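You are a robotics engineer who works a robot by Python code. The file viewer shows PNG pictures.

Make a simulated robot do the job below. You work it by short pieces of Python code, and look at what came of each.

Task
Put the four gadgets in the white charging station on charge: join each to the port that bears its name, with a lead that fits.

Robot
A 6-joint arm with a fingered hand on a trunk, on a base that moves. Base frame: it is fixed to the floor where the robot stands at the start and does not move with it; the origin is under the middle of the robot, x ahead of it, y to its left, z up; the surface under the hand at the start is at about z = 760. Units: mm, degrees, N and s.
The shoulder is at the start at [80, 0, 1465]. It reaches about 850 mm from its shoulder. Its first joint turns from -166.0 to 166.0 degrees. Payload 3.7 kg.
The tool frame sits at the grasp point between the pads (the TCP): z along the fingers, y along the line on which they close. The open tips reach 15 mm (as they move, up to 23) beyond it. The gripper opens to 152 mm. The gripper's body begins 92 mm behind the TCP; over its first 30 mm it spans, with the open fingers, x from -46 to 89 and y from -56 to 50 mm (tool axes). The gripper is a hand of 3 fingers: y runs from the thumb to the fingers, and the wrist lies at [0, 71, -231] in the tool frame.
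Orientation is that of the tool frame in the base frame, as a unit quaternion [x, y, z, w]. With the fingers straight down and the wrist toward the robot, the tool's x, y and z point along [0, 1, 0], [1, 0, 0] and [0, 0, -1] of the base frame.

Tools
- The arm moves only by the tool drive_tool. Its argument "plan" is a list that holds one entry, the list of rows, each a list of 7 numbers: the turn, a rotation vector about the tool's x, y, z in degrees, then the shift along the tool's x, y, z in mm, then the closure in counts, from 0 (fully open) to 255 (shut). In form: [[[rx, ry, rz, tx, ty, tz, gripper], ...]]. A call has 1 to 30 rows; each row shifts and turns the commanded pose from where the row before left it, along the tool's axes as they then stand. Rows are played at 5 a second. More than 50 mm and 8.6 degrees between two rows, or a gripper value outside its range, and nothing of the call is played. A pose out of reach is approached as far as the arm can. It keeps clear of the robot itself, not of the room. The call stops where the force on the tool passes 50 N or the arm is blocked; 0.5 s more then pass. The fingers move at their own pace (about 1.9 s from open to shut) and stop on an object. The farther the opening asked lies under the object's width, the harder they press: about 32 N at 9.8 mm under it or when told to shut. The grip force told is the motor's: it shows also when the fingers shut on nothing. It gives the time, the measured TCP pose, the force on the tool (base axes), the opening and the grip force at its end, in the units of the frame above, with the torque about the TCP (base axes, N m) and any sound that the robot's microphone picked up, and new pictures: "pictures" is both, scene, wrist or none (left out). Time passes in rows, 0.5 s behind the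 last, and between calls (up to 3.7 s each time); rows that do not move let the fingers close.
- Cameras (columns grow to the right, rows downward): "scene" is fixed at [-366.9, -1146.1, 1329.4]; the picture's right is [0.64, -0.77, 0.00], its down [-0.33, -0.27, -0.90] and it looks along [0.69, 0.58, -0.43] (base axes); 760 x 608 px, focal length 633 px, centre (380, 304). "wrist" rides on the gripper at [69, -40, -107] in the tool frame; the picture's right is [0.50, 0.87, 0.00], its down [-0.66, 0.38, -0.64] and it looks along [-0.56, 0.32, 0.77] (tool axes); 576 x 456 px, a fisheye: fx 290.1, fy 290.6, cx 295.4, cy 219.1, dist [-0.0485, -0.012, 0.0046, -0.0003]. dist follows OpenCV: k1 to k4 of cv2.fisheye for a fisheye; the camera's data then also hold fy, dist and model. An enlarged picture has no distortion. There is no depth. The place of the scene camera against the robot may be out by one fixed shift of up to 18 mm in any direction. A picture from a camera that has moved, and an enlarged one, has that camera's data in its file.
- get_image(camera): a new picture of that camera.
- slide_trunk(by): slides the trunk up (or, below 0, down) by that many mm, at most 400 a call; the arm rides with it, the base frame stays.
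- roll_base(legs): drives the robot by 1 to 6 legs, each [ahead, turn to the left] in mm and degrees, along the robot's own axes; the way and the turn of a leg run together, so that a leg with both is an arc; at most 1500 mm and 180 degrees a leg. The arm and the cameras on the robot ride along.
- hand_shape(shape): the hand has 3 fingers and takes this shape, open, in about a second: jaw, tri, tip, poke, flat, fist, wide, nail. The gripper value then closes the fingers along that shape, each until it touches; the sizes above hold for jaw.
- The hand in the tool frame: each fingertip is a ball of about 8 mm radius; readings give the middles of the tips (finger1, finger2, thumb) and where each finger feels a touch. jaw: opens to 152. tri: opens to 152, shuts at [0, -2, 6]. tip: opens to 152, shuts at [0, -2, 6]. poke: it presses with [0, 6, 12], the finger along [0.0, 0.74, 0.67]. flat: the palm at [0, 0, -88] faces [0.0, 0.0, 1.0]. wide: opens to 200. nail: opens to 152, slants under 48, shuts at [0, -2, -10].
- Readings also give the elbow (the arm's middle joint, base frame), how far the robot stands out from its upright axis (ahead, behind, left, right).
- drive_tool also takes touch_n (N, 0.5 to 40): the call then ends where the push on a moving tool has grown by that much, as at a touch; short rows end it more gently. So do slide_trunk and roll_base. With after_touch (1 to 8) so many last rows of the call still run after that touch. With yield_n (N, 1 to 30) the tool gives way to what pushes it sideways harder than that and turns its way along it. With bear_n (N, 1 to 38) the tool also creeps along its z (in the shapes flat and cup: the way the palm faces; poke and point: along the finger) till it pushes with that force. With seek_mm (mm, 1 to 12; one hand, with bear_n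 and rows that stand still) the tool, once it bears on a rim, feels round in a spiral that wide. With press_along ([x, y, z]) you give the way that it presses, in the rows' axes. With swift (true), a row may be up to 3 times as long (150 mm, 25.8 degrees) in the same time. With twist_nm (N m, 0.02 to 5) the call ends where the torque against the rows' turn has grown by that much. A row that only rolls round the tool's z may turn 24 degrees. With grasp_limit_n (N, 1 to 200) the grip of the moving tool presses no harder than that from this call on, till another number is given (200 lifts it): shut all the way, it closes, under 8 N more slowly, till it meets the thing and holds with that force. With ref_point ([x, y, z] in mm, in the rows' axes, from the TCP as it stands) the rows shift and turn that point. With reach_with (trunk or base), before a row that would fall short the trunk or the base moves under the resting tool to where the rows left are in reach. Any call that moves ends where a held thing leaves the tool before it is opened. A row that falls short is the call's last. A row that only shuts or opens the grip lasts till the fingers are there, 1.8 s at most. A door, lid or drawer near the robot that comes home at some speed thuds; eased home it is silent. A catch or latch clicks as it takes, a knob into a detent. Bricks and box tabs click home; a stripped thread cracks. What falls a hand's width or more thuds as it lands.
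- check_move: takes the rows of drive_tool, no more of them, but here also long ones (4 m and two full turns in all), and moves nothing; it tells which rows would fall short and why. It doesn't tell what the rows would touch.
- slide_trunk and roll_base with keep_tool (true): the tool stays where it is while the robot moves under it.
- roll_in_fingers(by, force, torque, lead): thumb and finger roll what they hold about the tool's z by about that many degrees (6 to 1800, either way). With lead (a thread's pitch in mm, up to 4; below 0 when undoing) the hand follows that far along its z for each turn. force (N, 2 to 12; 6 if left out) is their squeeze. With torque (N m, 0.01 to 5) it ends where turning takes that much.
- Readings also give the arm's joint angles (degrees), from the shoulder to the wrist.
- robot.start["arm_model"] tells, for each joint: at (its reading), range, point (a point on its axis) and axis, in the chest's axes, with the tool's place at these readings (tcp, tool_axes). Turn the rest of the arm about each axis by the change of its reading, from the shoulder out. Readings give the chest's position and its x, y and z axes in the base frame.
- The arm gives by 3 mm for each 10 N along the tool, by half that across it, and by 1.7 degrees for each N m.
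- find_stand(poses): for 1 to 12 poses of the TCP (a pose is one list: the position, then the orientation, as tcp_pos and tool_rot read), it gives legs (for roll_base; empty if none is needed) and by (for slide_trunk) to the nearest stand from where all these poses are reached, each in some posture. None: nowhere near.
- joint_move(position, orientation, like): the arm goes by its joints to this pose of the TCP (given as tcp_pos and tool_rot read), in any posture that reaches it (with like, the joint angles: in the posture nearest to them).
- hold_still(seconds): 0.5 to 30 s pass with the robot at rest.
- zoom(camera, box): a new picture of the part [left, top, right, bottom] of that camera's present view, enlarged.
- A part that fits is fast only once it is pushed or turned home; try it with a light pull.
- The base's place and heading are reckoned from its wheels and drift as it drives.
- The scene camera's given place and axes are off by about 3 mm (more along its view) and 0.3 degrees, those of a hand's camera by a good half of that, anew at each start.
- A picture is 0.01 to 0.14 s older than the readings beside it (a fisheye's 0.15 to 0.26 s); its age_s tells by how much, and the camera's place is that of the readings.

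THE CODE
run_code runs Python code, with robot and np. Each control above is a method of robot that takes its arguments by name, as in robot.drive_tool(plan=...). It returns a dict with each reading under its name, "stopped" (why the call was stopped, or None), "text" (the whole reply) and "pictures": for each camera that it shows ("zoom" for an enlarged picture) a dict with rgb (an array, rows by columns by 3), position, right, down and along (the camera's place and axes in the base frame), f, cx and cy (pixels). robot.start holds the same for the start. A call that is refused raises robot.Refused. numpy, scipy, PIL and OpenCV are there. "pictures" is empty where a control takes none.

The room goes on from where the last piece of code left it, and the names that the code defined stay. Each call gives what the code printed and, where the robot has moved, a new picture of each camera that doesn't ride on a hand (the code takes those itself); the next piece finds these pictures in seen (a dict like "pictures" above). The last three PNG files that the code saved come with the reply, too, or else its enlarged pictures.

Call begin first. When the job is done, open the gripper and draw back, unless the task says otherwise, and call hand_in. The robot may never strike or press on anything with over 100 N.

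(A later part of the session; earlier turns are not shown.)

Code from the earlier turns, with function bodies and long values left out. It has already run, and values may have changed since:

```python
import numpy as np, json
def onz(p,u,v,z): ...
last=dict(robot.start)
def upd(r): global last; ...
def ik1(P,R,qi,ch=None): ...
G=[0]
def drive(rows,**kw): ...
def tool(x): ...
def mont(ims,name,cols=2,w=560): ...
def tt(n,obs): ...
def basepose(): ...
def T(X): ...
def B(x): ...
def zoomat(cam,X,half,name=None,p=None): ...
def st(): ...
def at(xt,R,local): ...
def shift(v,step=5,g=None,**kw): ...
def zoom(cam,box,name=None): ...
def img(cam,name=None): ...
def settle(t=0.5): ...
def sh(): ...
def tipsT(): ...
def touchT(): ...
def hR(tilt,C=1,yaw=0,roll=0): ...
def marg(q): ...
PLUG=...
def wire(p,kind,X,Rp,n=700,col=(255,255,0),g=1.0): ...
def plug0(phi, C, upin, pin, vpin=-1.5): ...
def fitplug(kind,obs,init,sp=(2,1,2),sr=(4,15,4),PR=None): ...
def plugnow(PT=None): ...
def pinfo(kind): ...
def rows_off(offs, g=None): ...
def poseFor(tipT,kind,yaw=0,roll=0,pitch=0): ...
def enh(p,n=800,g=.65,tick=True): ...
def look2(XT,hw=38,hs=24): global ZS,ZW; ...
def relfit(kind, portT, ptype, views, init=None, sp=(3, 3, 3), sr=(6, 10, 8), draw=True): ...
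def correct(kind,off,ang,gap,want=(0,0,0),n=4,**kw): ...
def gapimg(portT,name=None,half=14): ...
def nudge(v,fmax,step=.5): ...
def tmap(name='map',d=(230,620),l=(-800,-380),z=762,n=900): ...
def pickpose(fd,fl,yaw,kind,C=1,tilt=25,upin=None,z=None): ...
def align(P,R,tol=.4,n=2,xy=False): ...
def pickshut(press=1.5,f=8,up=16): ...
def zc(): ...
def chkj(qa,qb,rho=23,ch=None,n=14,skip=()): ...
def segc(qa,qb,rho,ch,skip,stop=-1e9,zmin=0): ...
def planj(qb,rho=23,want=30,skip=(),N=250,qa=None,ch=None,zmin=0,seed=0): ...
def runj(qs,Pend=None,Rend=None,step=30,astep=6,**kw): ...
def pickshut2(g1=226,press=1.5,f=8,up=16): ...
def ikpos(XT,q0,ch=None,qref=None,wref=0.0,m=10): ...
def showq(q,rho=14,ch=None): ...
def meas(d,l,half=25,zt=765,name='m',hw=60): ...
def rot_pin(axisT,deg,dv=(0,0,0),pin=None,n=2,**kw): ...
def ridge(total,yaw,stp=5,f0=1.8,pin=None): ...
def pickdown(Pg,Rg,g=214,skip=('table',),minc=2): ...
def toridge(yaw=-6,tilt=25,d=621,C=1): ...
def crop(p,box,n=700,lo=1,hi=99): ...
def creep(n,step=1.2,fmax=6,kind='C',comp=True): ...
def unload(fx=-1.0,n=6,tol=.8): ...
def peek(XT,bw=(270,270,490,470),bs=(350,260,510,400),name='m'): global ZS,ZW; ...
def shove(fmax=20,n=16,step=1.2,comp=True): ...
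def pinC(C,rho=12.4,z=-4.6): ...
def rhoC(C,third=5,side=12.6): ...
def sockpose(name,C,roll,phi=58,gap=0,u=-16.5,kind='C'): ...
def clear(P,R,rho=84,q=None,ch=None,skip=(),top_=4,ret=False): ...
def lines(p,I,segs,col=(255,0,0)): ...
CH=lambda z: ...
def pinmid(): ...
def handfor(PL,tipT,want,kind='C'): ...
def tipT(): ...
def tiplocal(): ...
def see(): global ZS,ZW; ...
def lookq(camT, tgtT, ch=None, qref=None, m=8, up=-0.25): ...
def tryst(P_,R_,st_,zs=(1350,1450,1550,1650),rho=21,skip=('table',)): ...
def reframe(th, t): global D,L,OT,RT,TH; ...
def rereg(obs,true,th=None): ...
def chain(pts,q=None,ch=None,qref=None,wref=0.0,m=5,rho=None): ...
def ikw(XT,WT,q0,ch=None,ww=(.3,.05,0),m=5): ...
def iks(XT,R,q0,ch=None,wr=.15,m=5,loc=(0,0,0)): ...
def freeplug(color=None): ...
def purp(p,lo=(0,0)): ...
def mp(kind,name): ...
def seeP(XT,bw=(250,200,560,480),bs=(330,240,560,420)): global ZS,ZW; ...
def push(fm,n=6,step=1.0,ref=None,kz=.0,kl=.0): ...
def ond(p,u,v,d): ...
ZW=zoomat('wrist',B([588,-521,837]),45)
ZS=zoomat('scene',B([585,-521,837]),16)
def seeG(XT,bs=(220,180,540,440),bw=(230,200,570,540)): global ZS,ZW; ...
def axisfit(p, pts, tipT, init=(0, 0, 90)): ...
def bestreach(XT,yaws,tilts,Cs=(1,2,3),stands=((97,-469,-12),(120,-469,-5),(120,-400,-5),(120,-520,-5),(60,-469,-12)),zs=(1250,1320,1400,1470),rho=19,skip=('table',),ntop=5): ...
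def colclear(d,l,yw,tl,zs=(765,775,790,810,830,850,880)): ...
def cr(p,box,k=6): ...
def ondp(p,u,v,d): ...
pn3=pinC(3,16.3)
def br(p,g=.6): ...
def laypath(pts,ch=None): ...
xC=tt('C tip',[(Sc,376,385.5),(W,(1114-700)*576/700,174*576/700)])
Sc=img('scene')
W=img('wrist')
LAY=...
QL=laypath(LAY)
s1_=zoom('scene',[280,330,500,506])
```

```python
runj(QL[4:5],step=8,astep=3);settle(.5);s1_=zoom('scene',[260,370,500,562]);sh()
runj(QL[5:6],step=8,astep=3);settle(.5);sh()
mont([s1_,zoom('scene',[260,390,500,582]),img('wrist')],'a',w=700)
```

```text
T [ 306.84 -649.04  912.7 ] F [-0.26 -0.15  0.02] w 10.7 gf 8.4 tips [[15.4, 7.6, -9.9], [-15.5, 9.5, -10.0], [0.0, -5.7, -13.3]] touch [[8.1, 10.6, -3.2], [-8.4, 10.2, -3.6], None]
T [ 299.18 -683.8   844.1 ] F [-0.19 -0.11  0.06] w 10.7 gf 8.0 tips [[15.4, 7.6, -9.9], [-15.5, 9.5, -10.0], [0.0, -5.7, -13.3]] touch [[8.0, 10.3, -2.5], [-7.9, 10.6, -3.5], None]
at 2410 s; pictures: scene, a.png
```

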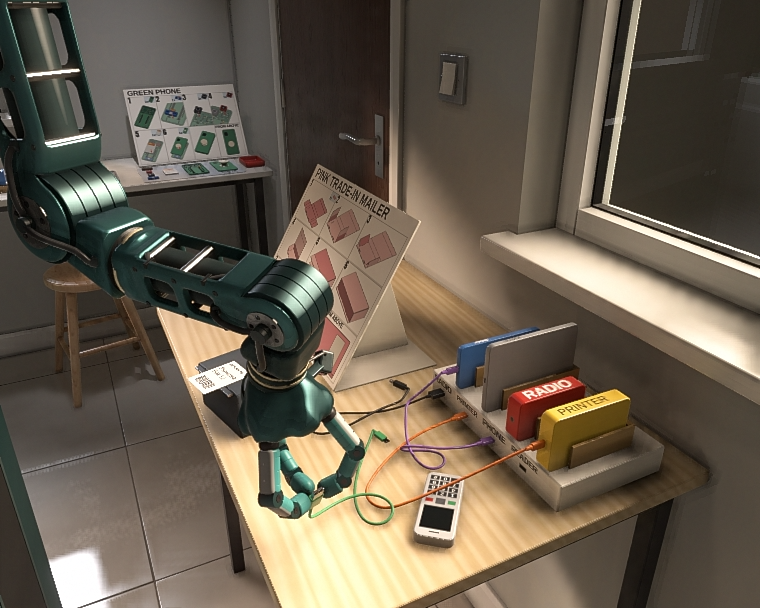

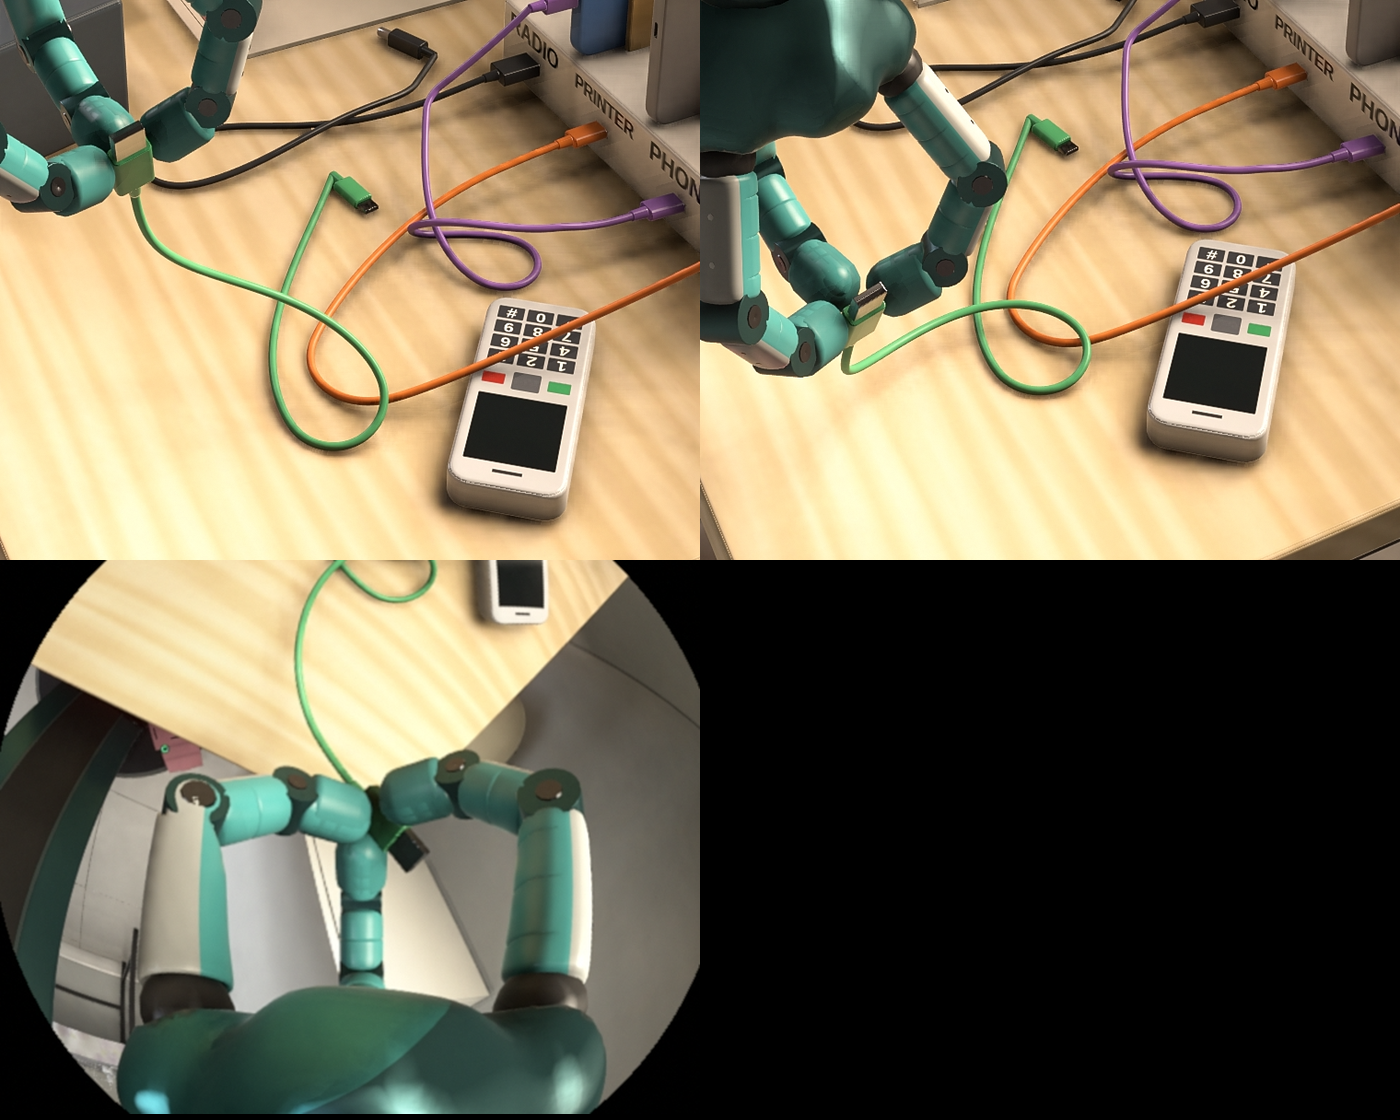

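```python
Rl=hR(7,3,yaw=100);q=np.array(last['joint angles'])
for x in ([312,-685,795],[315,-692,764]):
    q,e=ik1(at(x,Rl,pn3),Rl,q);print(q.round(),round(e,1))
qx=iks([312,-685,797],Rl,np.array(last['joint angles']),loc=pn3,m=5);showq(qx);runj([qx],step=6,astep=3);settle();sh();st()
mont([zoomat('scene',tool(pn3),45),zoomat('wrist',tool([0,0,-5]),110)],'a',w=700)
```

```text
[  43.   21.    0.   40.   19. -104.   22.] 0.0
[ 43.  31.   0.  13.  18. -88.  17.] 11.3
[  43.   16.    0.   50.   19. -105.   24.] T [ 311. -677.  793.] z [ 0.01  0.06 -1.  ] c1 [ 0.94 -0.35 -0.01] [(33.8, 'table', 'f2.0.0.0')]
T [ 310.79 -675.09  791.3 ] F [-0.31 -0.07  0.28] w 10.7 gf 8.3 tips [[15.4, 7.6, -9.9], [-15.5, 9.5, -10.0], [0.0, -5.7, -13.3]] touch [[8.5, 9.8, -1.8], [-7.5, 10.1, -2.7], None]
T [ 310.79 -675.09  791.3 ] zdir [ 0.01  0.05 -1.  ] ydir [ 0.17 -0.98 -0.05] F [-0.59  0.69  0.4 ] w 10.7 gf 8.3 q [42.5, 15.3, 0.0, 51.0, 18.7, -105.2, 23.8]
at 2419 s; pictures: scene, a.png
```

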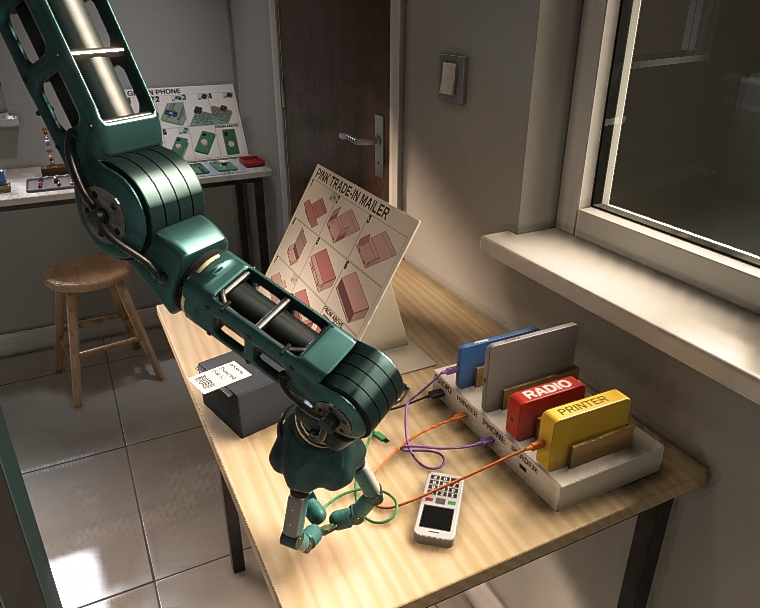

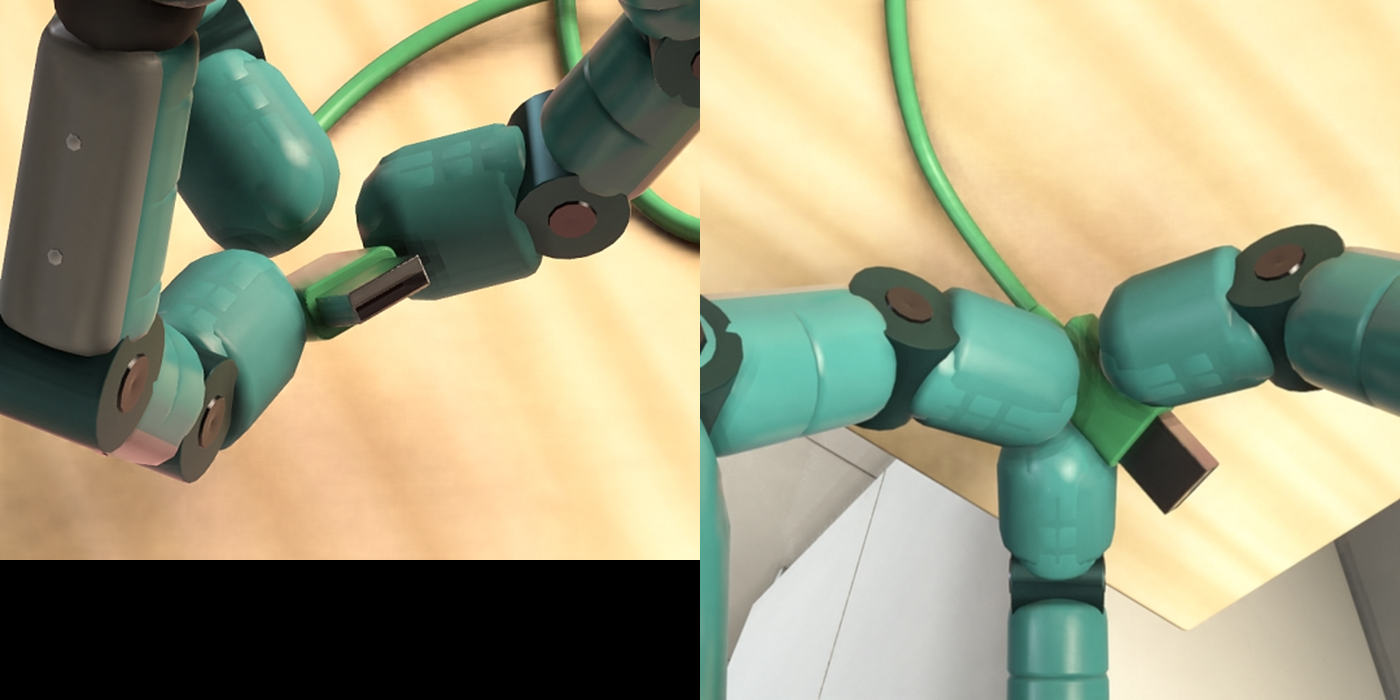

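```python
r=upd(robot.slide_trunk(by=-15,touch_n=3));settle()
shift([10,-5,0],step=3)
shift([0,-3,-22],step=1.2,touch_n=1.5);settle();sh();print(tipsT())
a1=zoomat('scene',tool(pn3),45)
drive([[0,0,0,0,0,0,214]]*3);G[0]=214;settle();a2=zoomat('scene',tool(pn3),45)
r=upd(robot.slide_trunk(by=30));settle();sh()
mont([a1,a2,zoomat('scene',B([322,-690,765]),45),img('wrist')],'a',w=600)
```

```text
STOP: stopped in row 17: the force on the tool changed by as much as was asked; the commanded pose now lies on the row's line, as far along as the tool got []
T [ 319.74 -684.22  760.5 ] F [-0.22  0.32  1.75] w 10.4 gf 7.8 tips [[12.7, 6.9, -10.7], [-14.4, 7.6, -11.0], [0.7, -4.9, -13.1]] touch [[8.7, 8.8, -4.3], [-6.7, 8.5, -3.5], [-0.6, -0.9, -7.3]]
[[ 333.33 -689.41  771.08]
 [ 306.75 -694.76  770.81]
 [ 319.45 -679.99  773.85]]
T [ 320.17 -682.72  777.  ] F [-0.19  0.28  0.05] w 24.9 gf 0.0 tips [[17.8, 10.1, -10.0], [-17.9, 9.6, -10.5], [-0.2, -20.3, -10.0]] touch None
at 2436 s; pictures: scene, a.png
```

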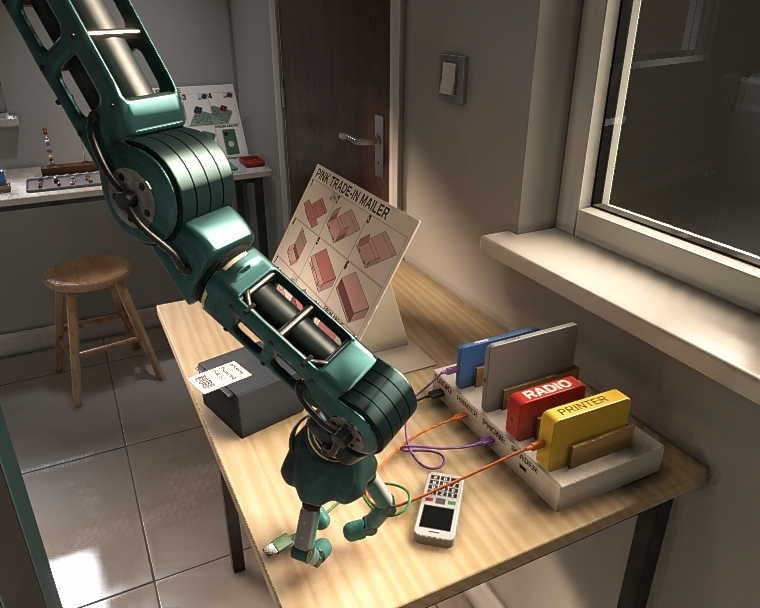

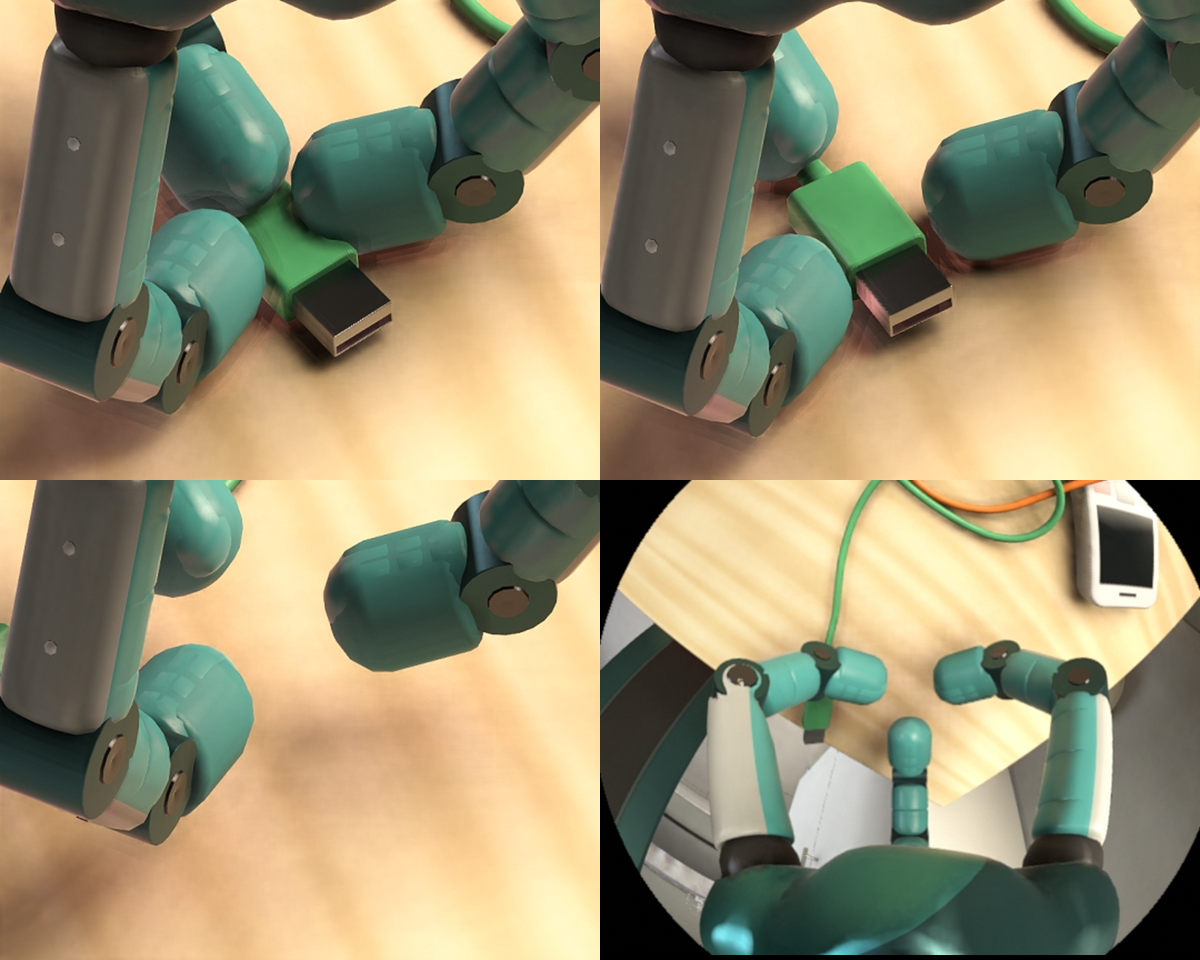

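```python
shift([12,0,22],step=6);settle()
zw=meas(275,-660,half=45,hw=110,zt=767);tmap('b',d=(220,600),l=(-800,-400),n=800)
```

```text
at 2438 s; pictures: scene, m.png, b.png
```

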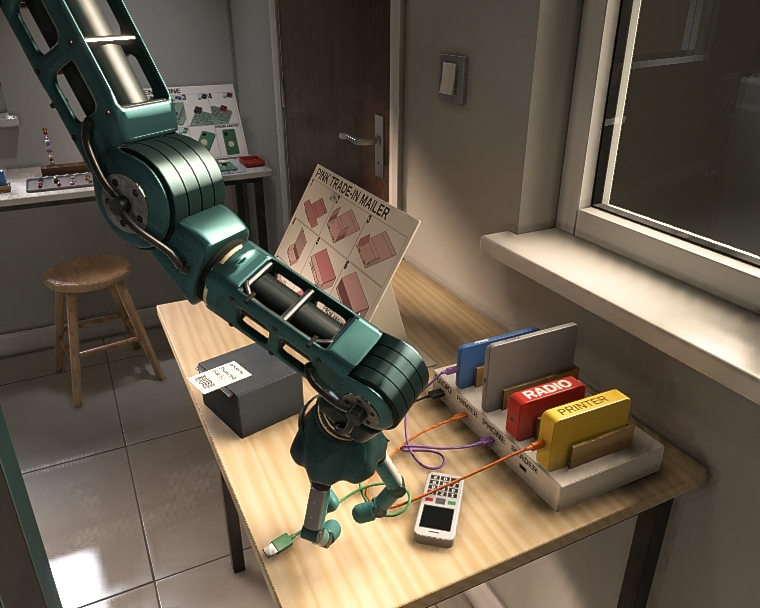

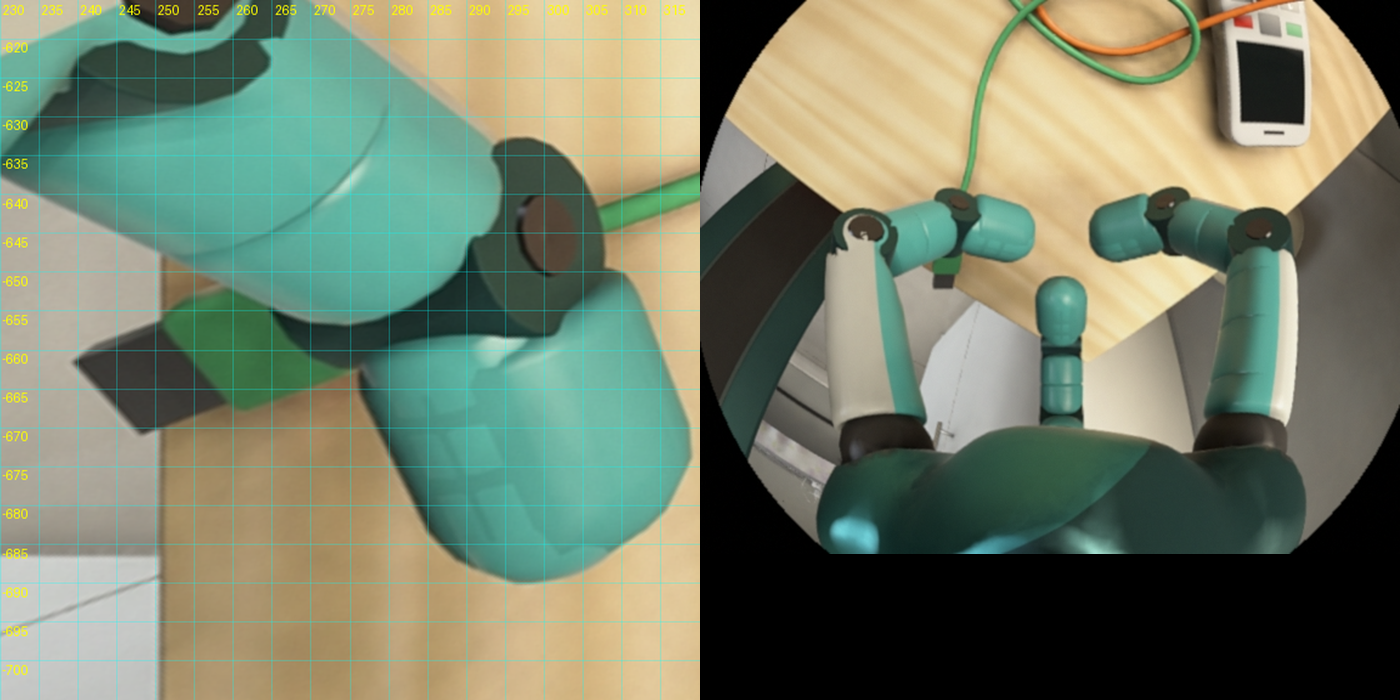

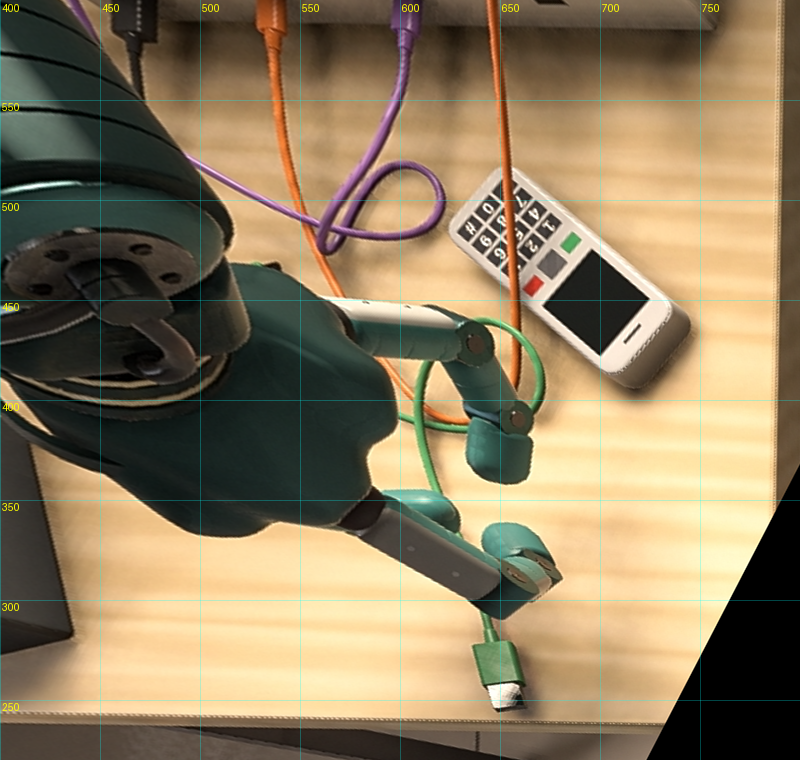

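```python
bp=basepose()
for C_ in (1,3):
  for tl in (20,25):
    Pg,Rg=pickpose(256,-660,-160,'A',C_,tl,-17)
    print(C_,tl,tryst(Pg,Rg,bp,zs=(1350,1380,1410,1440,1470)))
```

```text
1 20 [((74.1, 'handset', 'f3.1.1.0'), 1470, array([ 21., -10.,   0.,  76., 152.,  40.,  19.]), 12), ((74.1, 'handset', 'f3.1.1.0'), 1470, array([  21.,  -10.,    0.,   76.,  -28.,  -40., -161.]), 11)]
1 25 [((71.4, 'handset', 'f3.1.1.0'), 1470, array([  16.,   -8.,    0.,   73.,  -34.,  -45., -156.]), 16), ((71.4, 'handset', 'f3.1.1.0'), 1440, array([  16.,  -11.,    0.,   83.,  -30.,  -51., -161.]), 11)]
3 20 [((74.1, 'handset', 'f2.1.1.0'), 1470, array([ 13.,  19.,   0.,  28., -38., -96., -31.]), 19), ((74.1, 'handset', 'f2.1.1.0'), 1440, array([  13.,   11.,    0.,   50.,  -40., -107.,  -40.]), 8)]
3 25 [((71.4, 'handset', 'f2.1.1.0'), 1440, array([  11.,   17.,    0.,   38.,  -40., -107.,  -35.]), 8)]
at 2438 s; pictures: none, as the robot has not moved
```

```python
print(last['chest position'][2])
Pg,Rg=pickpose(256,-660,-160,'A',1,25,-17)
qg,e=ik1(Pg+[0,0,45],Rg,np.array([16,-8,0,73,-34,-45,-156.]));print(qg,e)
G[0]=208
qs,c=planj(qg,rho=24,want=32)
qa=np.array(last['joint angles'])
for qb in qs:
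    for s_ in np.linspace(0,1,6)[1:]: showq(qa+(qb-qa)*s_,24)
    qa=qb
```

```text
1480.6
[  17.25  -10.45    0.     83.94  -29.65  -51.72 -162.73] 3.412100480955305e-13
plan clear 33.2 [array([ 33.,  14.,   0.,  66.,  -9., -84., -45.]), array([  17.,  -10.,    0.,   84.,  -30.,  -52., -163.])] [array([ 437.25, -743.43,  844.61]), array([ 263.21, -657.38,  806.78])]
[ 39.  18.   0.  50.  14. -99.  11.] T [ 358. -707.  801.] z [ 0.16 -0.05 -0.99] c1 [ 0.98 -0.1   0.16] [(36.6, 'handset', 'f1.0.0.0')]
[ 37.  17.   0.  54.   8. -96.  -3.] T [ 384. -725.  808.] z [ 0.29 -0.11 -0.95] c1 [0.95 0.18 0.27] [(38.4, 'handset', 'f1.0.0.0')]
[ 36.  16.   0.  58.   2. -92. -17.] T [ 407. -736.  819.] z [ 0.4  -0.11 -0.91] c1 [0.83 0.47 0.31] [(36.3, 'handset', 'f3.0.0.0')]
[ 34.  15.   0.  62.  -3. -88. -31.] T [ 425. -741.  832.] z [ 0.48 -0.08 -0.87] c1 [0.64 0.72 0.28] [(43.6, 'handset', 'f3.0.0.7')]
[ 33.  14.   0.  66.  -9. -84. -45.] T [ 437. -743.  845.] z [ 0.51 -0.03 -0.86] c1 [0.39 0.9  0.2 ] [(55.5, 'handset', 'f3.0.0.7')]
[ 30.   9.   0.  70. -13. -77. -69.] T [ 422. -693.  828.] z [ 0.45  0.17 -0.88] c1 [-0.07  0.99  0.15] [(39.8, 'handset', 'f3.0.0.7')]
[ 26.   4.   0.  73. -17. -71. -92.] T [ 388. -654.  813.] z [ 0.26  0.29 -0.92] c1 [-0.52  0.84  0.12] [(42.3, 'table', 'f3.0.1.0')]
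[  23.   -1.    0.   77.  -21.  -65. -116.] T [ 343. -634.  801.] z [ 0.01  0.29 -0.96] c1 [-0.85  0.51  0.14] [(35.2, 'table', 'f3.0.0.0')]
[  20.   -6.    0.   80.  -26.  -58. -139.] T [ 297. -637.  798.] z [-0.24  0.13 -0.96] c1 [-0.96  0.08  0.25] [(33.7, 'table', 'f3.0.0.0')]
[  17.  -10.    0.   84.  -30.  -52. -163.] T [ 263. -657.  807.] z [-0.4  -0.14 -0.91] c1 [-0.85 -0.31  0.42] [(42.3, 'table', 'f2.0.0.0')]
at 2438 s; pictures: none, as the robot has not moved
```

```python
q=np.array(last['joint angles']);QQ=[]
for s_ in np.linspace(0,1,9)[1:]:
    x=np.array([325,-675,822])*(1-s_)+np.array([268,-657,812])*s_
    q=iks(x,hR(5+20*s_,1,yaw=-15+215*s_),q,m=6);QQ.append(q);showq(q,24)
runj(QQ,Pg+[0,0,45],Rg,step=20,astep=6);settle();st()
zw=meas(262,-658,half=28,hw=70,zt=768)
```

```text
[  38.   30.    0.   26.    4. -109.   -5.] T [ 318. -673.  821.] z [-0.04  0.25 -0.97] c1 [0.98 0.19 0.01] [(56.5, 'table', 'f2.0.0.0')]
[  37.   26.    0.   34.   -9. -109.  -32.] T [ 311. -671.  819.] z [-0.    0.31 -0.95] c1 [0.79 0.59 0.19] [(52.9, 'table', 'f2.0.1.0')]
[  33.   11.    0.   63.  -20. -106.  -54.] T [ 304. -668.  818.] z [ 0.06  0.22 -0.97] c1 [0.43 0.88 0.22] [(56.0, 'table', 'f2.0.0.0')]
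[ 30.   8.   0.  68. -28. -97. -76.] T [ 297. -666.  817.] z [-0.02  0.25 -0.97] c1 [-0.02  0.97  0.25] [(54.9, 'table', 'f2.0.0.0')]
[ 26.   5.   0.  71. -33. -87. -97.] T [ 289. -664.  816.] z [-0.15  0.26 -0.95] c1 [-0.45  0.84  0.3 ] [(53.0, 'table', 'f2.0.0.0')]
[  22.    1.    0.   74.  -36.  -77. -117.] T [ 282. -661.  814.] z [-0.29  0.18 -0.94] c1 [-0.77  0.54  0.34] [(51.0, 'table', 'f2.0.0.0')]
[  18.   -4.    0.   79.  -36.  -66. -137.] T [ 275. -659.  813.] z [-0.39  0.04 -0.92] c1 [-0.91  0.13  0.39] [(48.9, 'table', 'f2.0.0.0')]
[  15.  -10.    0.   84.  -33.  -54. -159.] T [ 268. -657.  812.] z [-0.41 -0.16 -0.9 ] c1 [-0.85 -0.28  0.44] [(46.7, 'table', 'f2.0.0.0')]
T [ 262.16 -656.94  806.5 ] zdir [-0.39 -0.14 -0.91] ydir [-0.72  0.66  0.21] F [ 0.28 -0.41  0.  ] w 27.9 gf 0.1 q [17.3, -10.8, 0.0, 84.3, -29.9, -51.7, -162.2]
at 2450 s; pictures: scene, m.png
```

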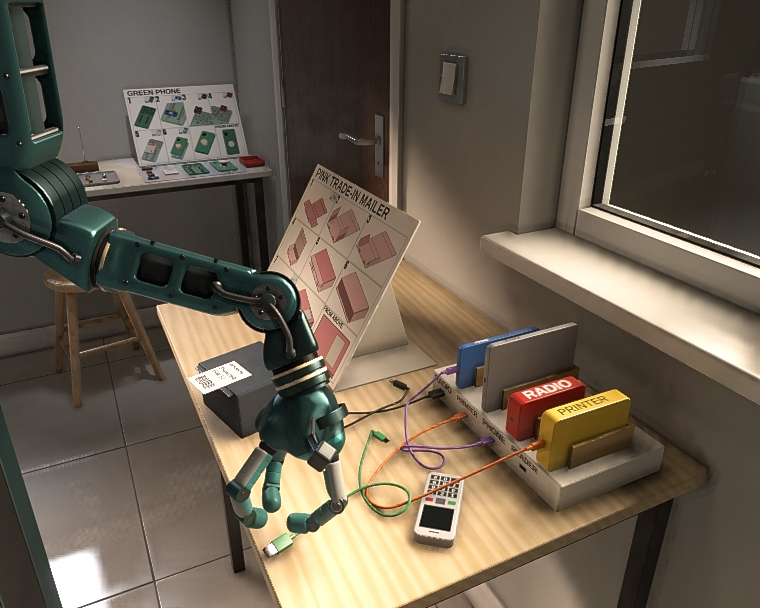

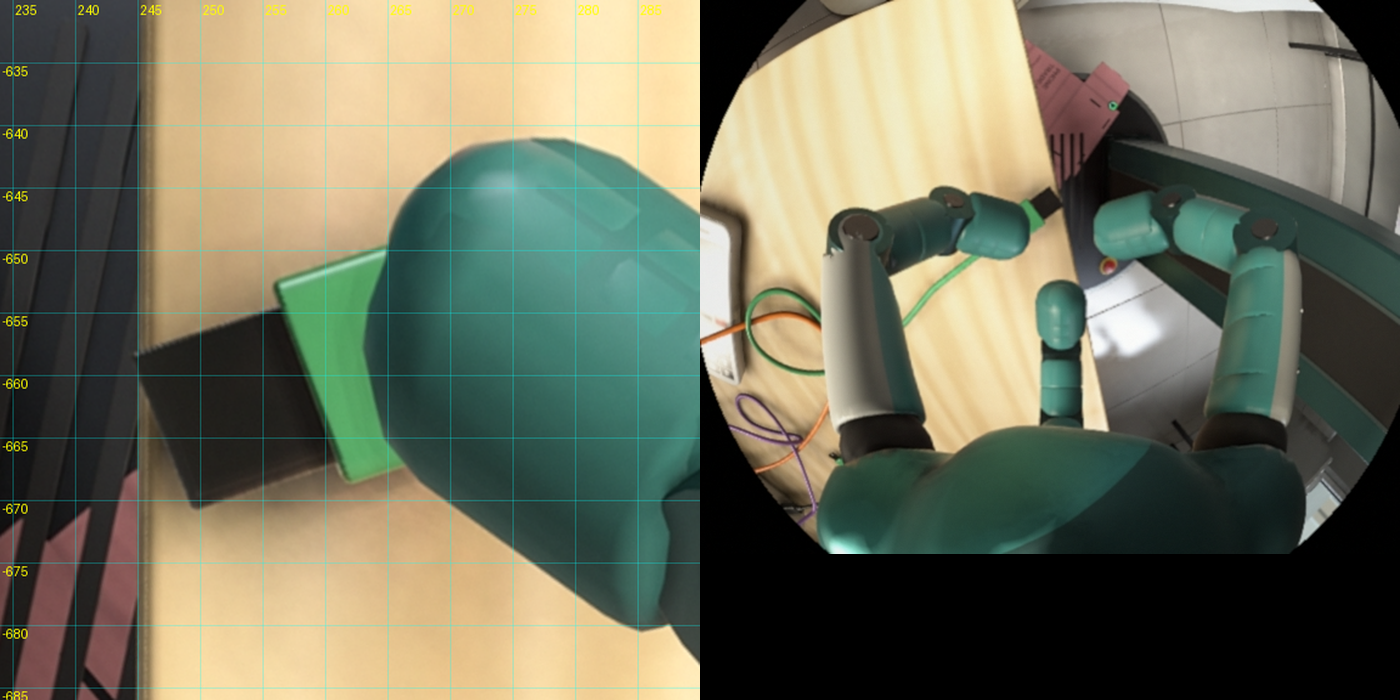

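```python
Pg,Rg=pickpose(258.7,-659.7,-160,'A',1,25,-16.5)
a1=pickdown(Pg,Rg,g=208);print(tipsT());mont([a1,zoomat('scene',B([270,-657,765]),40)],'a',w=700)
```

```text
worst ((72.7, 'handset', 'f3.1.1.0'), array([ 265.44, -657.25,  775.78])) ikerr 0.0 q [  16.95   -7.48    0.     73.6   -33.14  -45.57 -157.3 ]
STOP: stopped in row 7: the force on the tool changed by as much as was asked; the commanded pose now lies on the row's line, as far along as the tool got []
T [ 265.42 -657.98  765.4 ] F [0.02 0.27 1.26] w 28.8 gf 0.1 tips [[20.0, 11.0, -10.0], [-18.7, 10.6, -10.2], [-0.1, -22.3, -9.9]] touch [None, [-25.0, 7.2, -2.4], [-4.9, -26.4, -3.1]]
err [-0.02 -0.73  3.62]
[[ 250.18 -664.11  784.14]
 [ 272.37 -635.7   770.05]
 [ 285.55 -671.12  769.56]]
at 2457 s; pictures: scene, a.png
```

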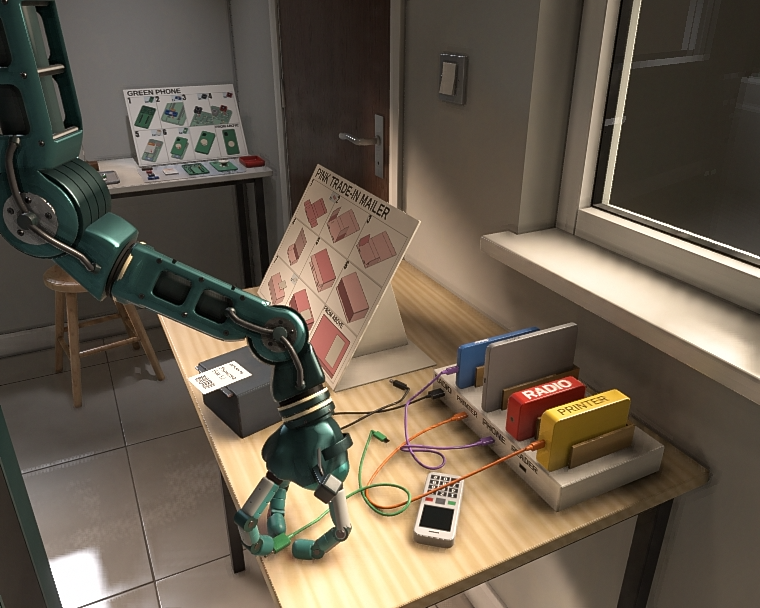

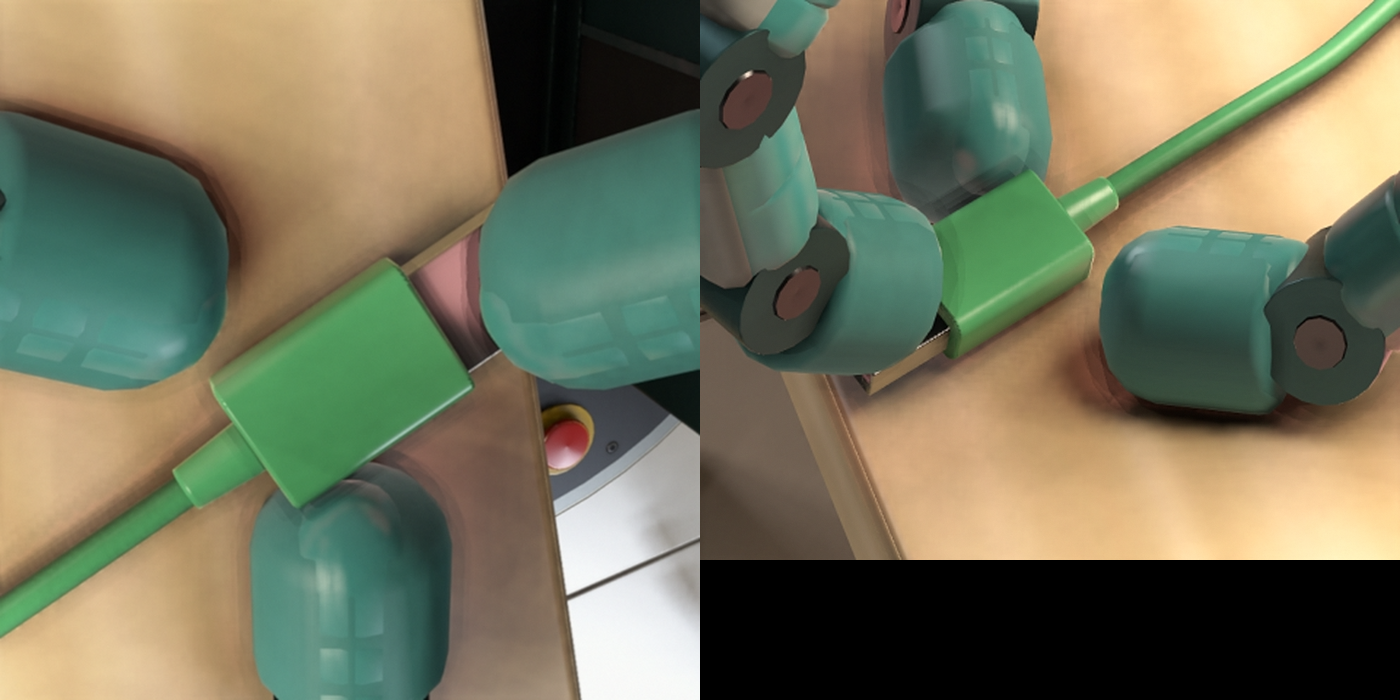

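```python
a1,a2=pickshut2(g1=216,up=16,f=8);print(tipsT(),touchT());mont([a1,a2,zoomat('scene',tool([0,0,-5]),40)],'a',cols=3,w=500)
```

```text
STOP: stopped in row 3: the held thing left the tool; the commanded pose is now the measured one []
STOP: stopped in row 3: the force on the tool changed by as much as was asked; the commanded pose now lies on the row's line, as far along as the tool got []
T [ 265.24 -657.01  764.3 ] F [0.08 0.02 0.86] w 23.2 gf 0.0 tips [[16.9, 9.7, -10.3], [-17.4, 9.6, -10.0], [0.2, -19.5, -9.5]] touch [None, None, [-5.2, -23.0, -1.5]]
T [ 265.7  -656.45  763.7 ] F [-0.74 -0.68  2.25] w 16.5 gf 4.7 tips [[13.2, 8.0, -9.6], [-12.9, 7.3, -11.3], [0.8, -16.1, -10.4]] touch [[7.6, 6.9, -3.7], [-10.3, 3.1, -7.6], [-4.9, -13.2, -5.0]]
T [ 264.84 -658.02  779.1 ] F [-0.07  0.08  0.13] w 14.7 gf 6.3 tips [[12.1, 6.8, -11.2], [-12.5, 7.8, -10.1], [0.0, -16.0, -10.6]] touch [[5.3, 7.4, -3.1], [-11.2, 3.5, -7.0], [-4.7, -11.0, -3.7]]
[[ 257.59 -660.85  795.15]
 [ 270.31 -642.18  785.3 ]
 [ 280.63 -667.01  785.27]] [array([ 257.75, -656.61,  785.44]), array([ 271.44, -646.42,  782.05]), array([ 276.91, -661.25,  778.36])]
at 2465 s; pictures: scene, a.png
```

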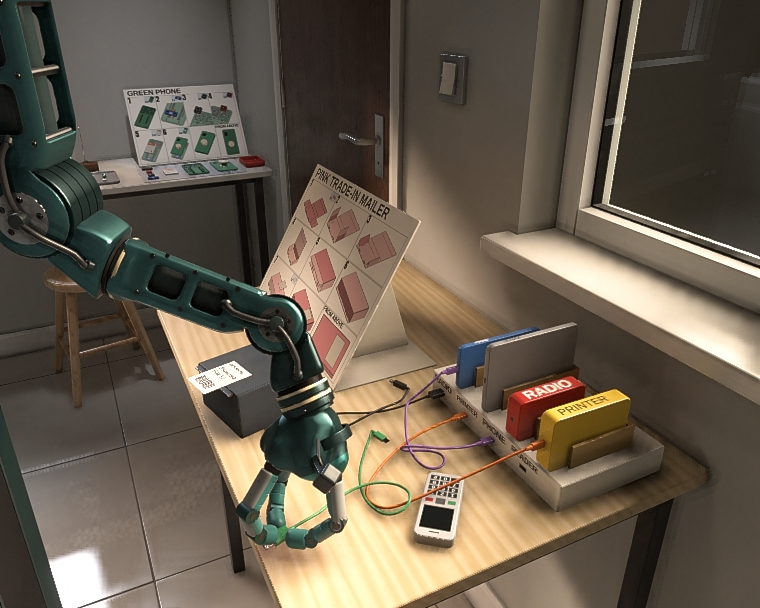

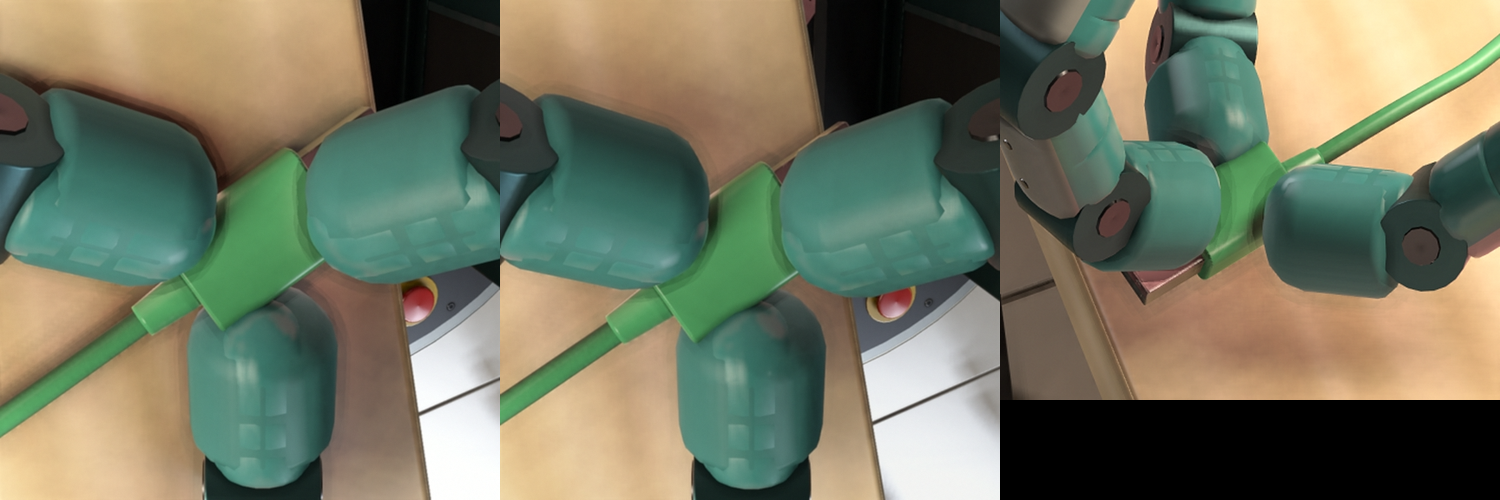

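```python
PINC=pinC(1,15.5,-7);PLG=plug0(25,1,-16.5,PINC,0)
X,Rp=plugnow();look2(T(X+Rp@[-5,0,0]),hw=60,hs=28)
```

```text
at 2465 s; pictures: zw.png, zs.png
```

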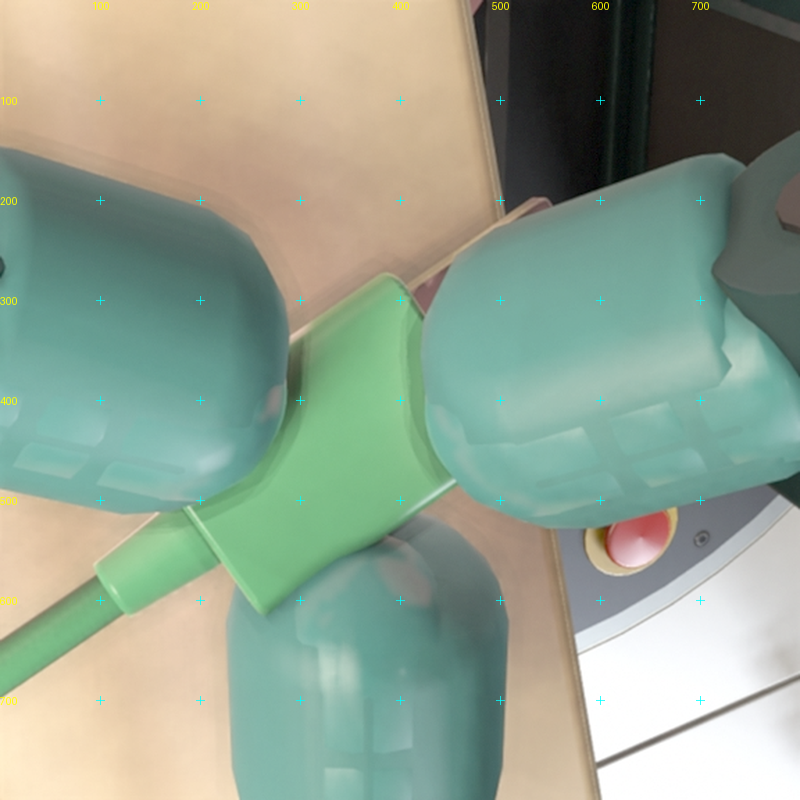

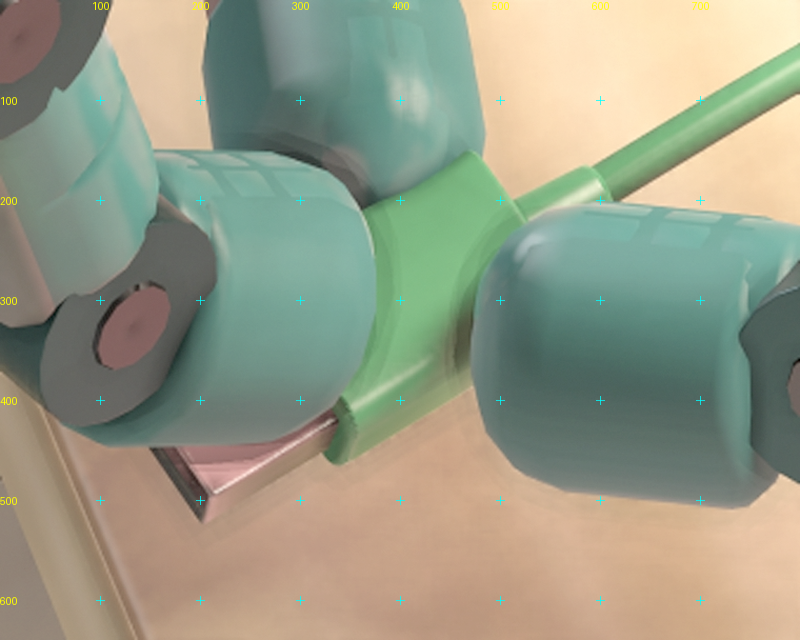

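```python
PLUG['A']['Lr']=7.5
vw=(ZW,{},{'br_tr':(266,610),'M_tr':(455,480),'tip_tl':(553,204),'tip_bl':(538,197),'relief':(110,588),'bf_tl':(402,285),'L_tl':(418,298)})
vs=(ZS,{},{'tip_tl':(212,494),'tip_bl':(204,522),'sb_tl':(338,419),'br_tr':(474,152),'bf_bl':(335,462),'relief':(603,184),'M_tr':(365,210)})
PLG_,off,ang=relfit('A',T(X),'A',[vw,vs],sr=(15,10,8))
```

```text
tip-port [-13.09  -3.02   0.15] yaw,pitch,roll [-164.08    2.21  -17.06] maxres 2.7 camoff [array([-1.45,  0.4 ,  0.11]), array([ 3.17, -0.89,  0.11])]
at 2465 s; pictures: m.png
```

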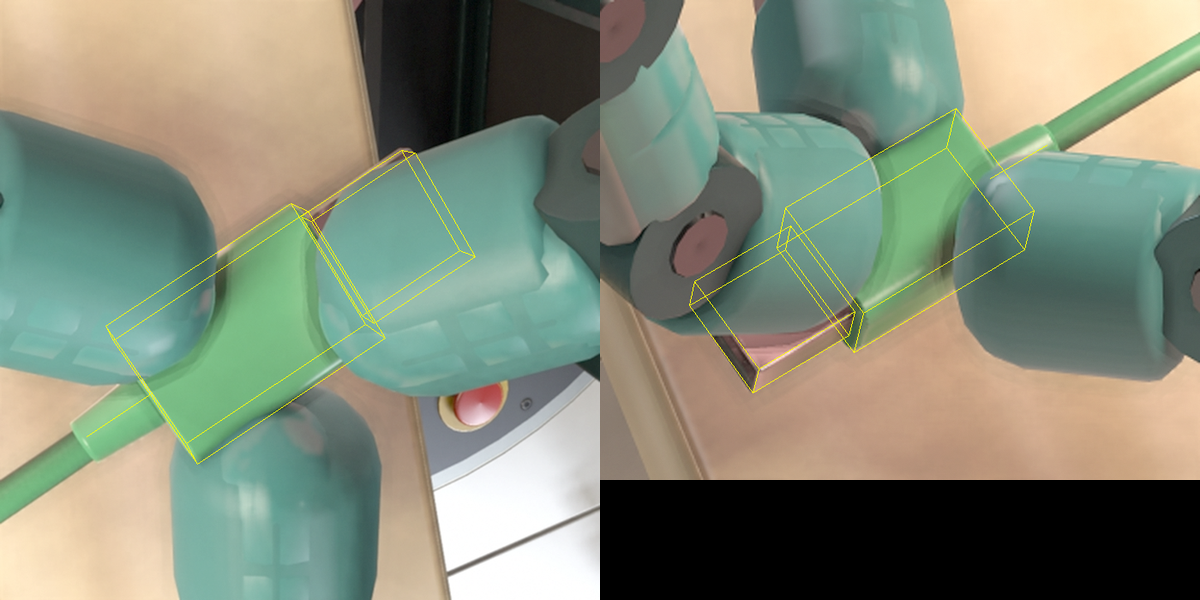

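```python
shift([11,4,-8],step=3);shift([0,0,-9],step=1,touch_n=1.5);settle();sh()
G[0]=214;drive([[0,0,0,0,0,0,214]]*3);settle();shift([0,0,1.5],step=.8);settle();sh();print(tipsT())
zw=meas(280,-654,half=28,hw=70,zt=768)
```

```text
STOP: stopped in row 8: the force on the tool changed by as much as was asked; the commanded pose now lies on the row's line, as far along as the tool got []
T [ 275.75 -652.7   764.7 ] F [ 0.3  -0.14  0.6 ] w 14.4 gf 6.3 tips [[12.4, 6.2, -9.9], [-13.1, 7.9, -11.0], [0.0, -16.0, -10.6]] touch [[4.6, 7.8, -2.1], [-11.1, 2.3, -7.1], [-4.3, -11.0, -3.8]]
T [ 276.28 -651.36  765.  ] F [0.4  0.12 0.2 ] w 25.3 gf 0.0 tips [[17.9, 9.6, -10.4], [-17.8, 10.1, -10.5], [0.2, -20.8, -9.6]] touch None
[[ 263.45 -656.8   783.07]
 [ 283.22 -630.04  770.13]
 [ 295.05 -663.79  769.26]]
at 2472 s; pictures: scene, m.png
```

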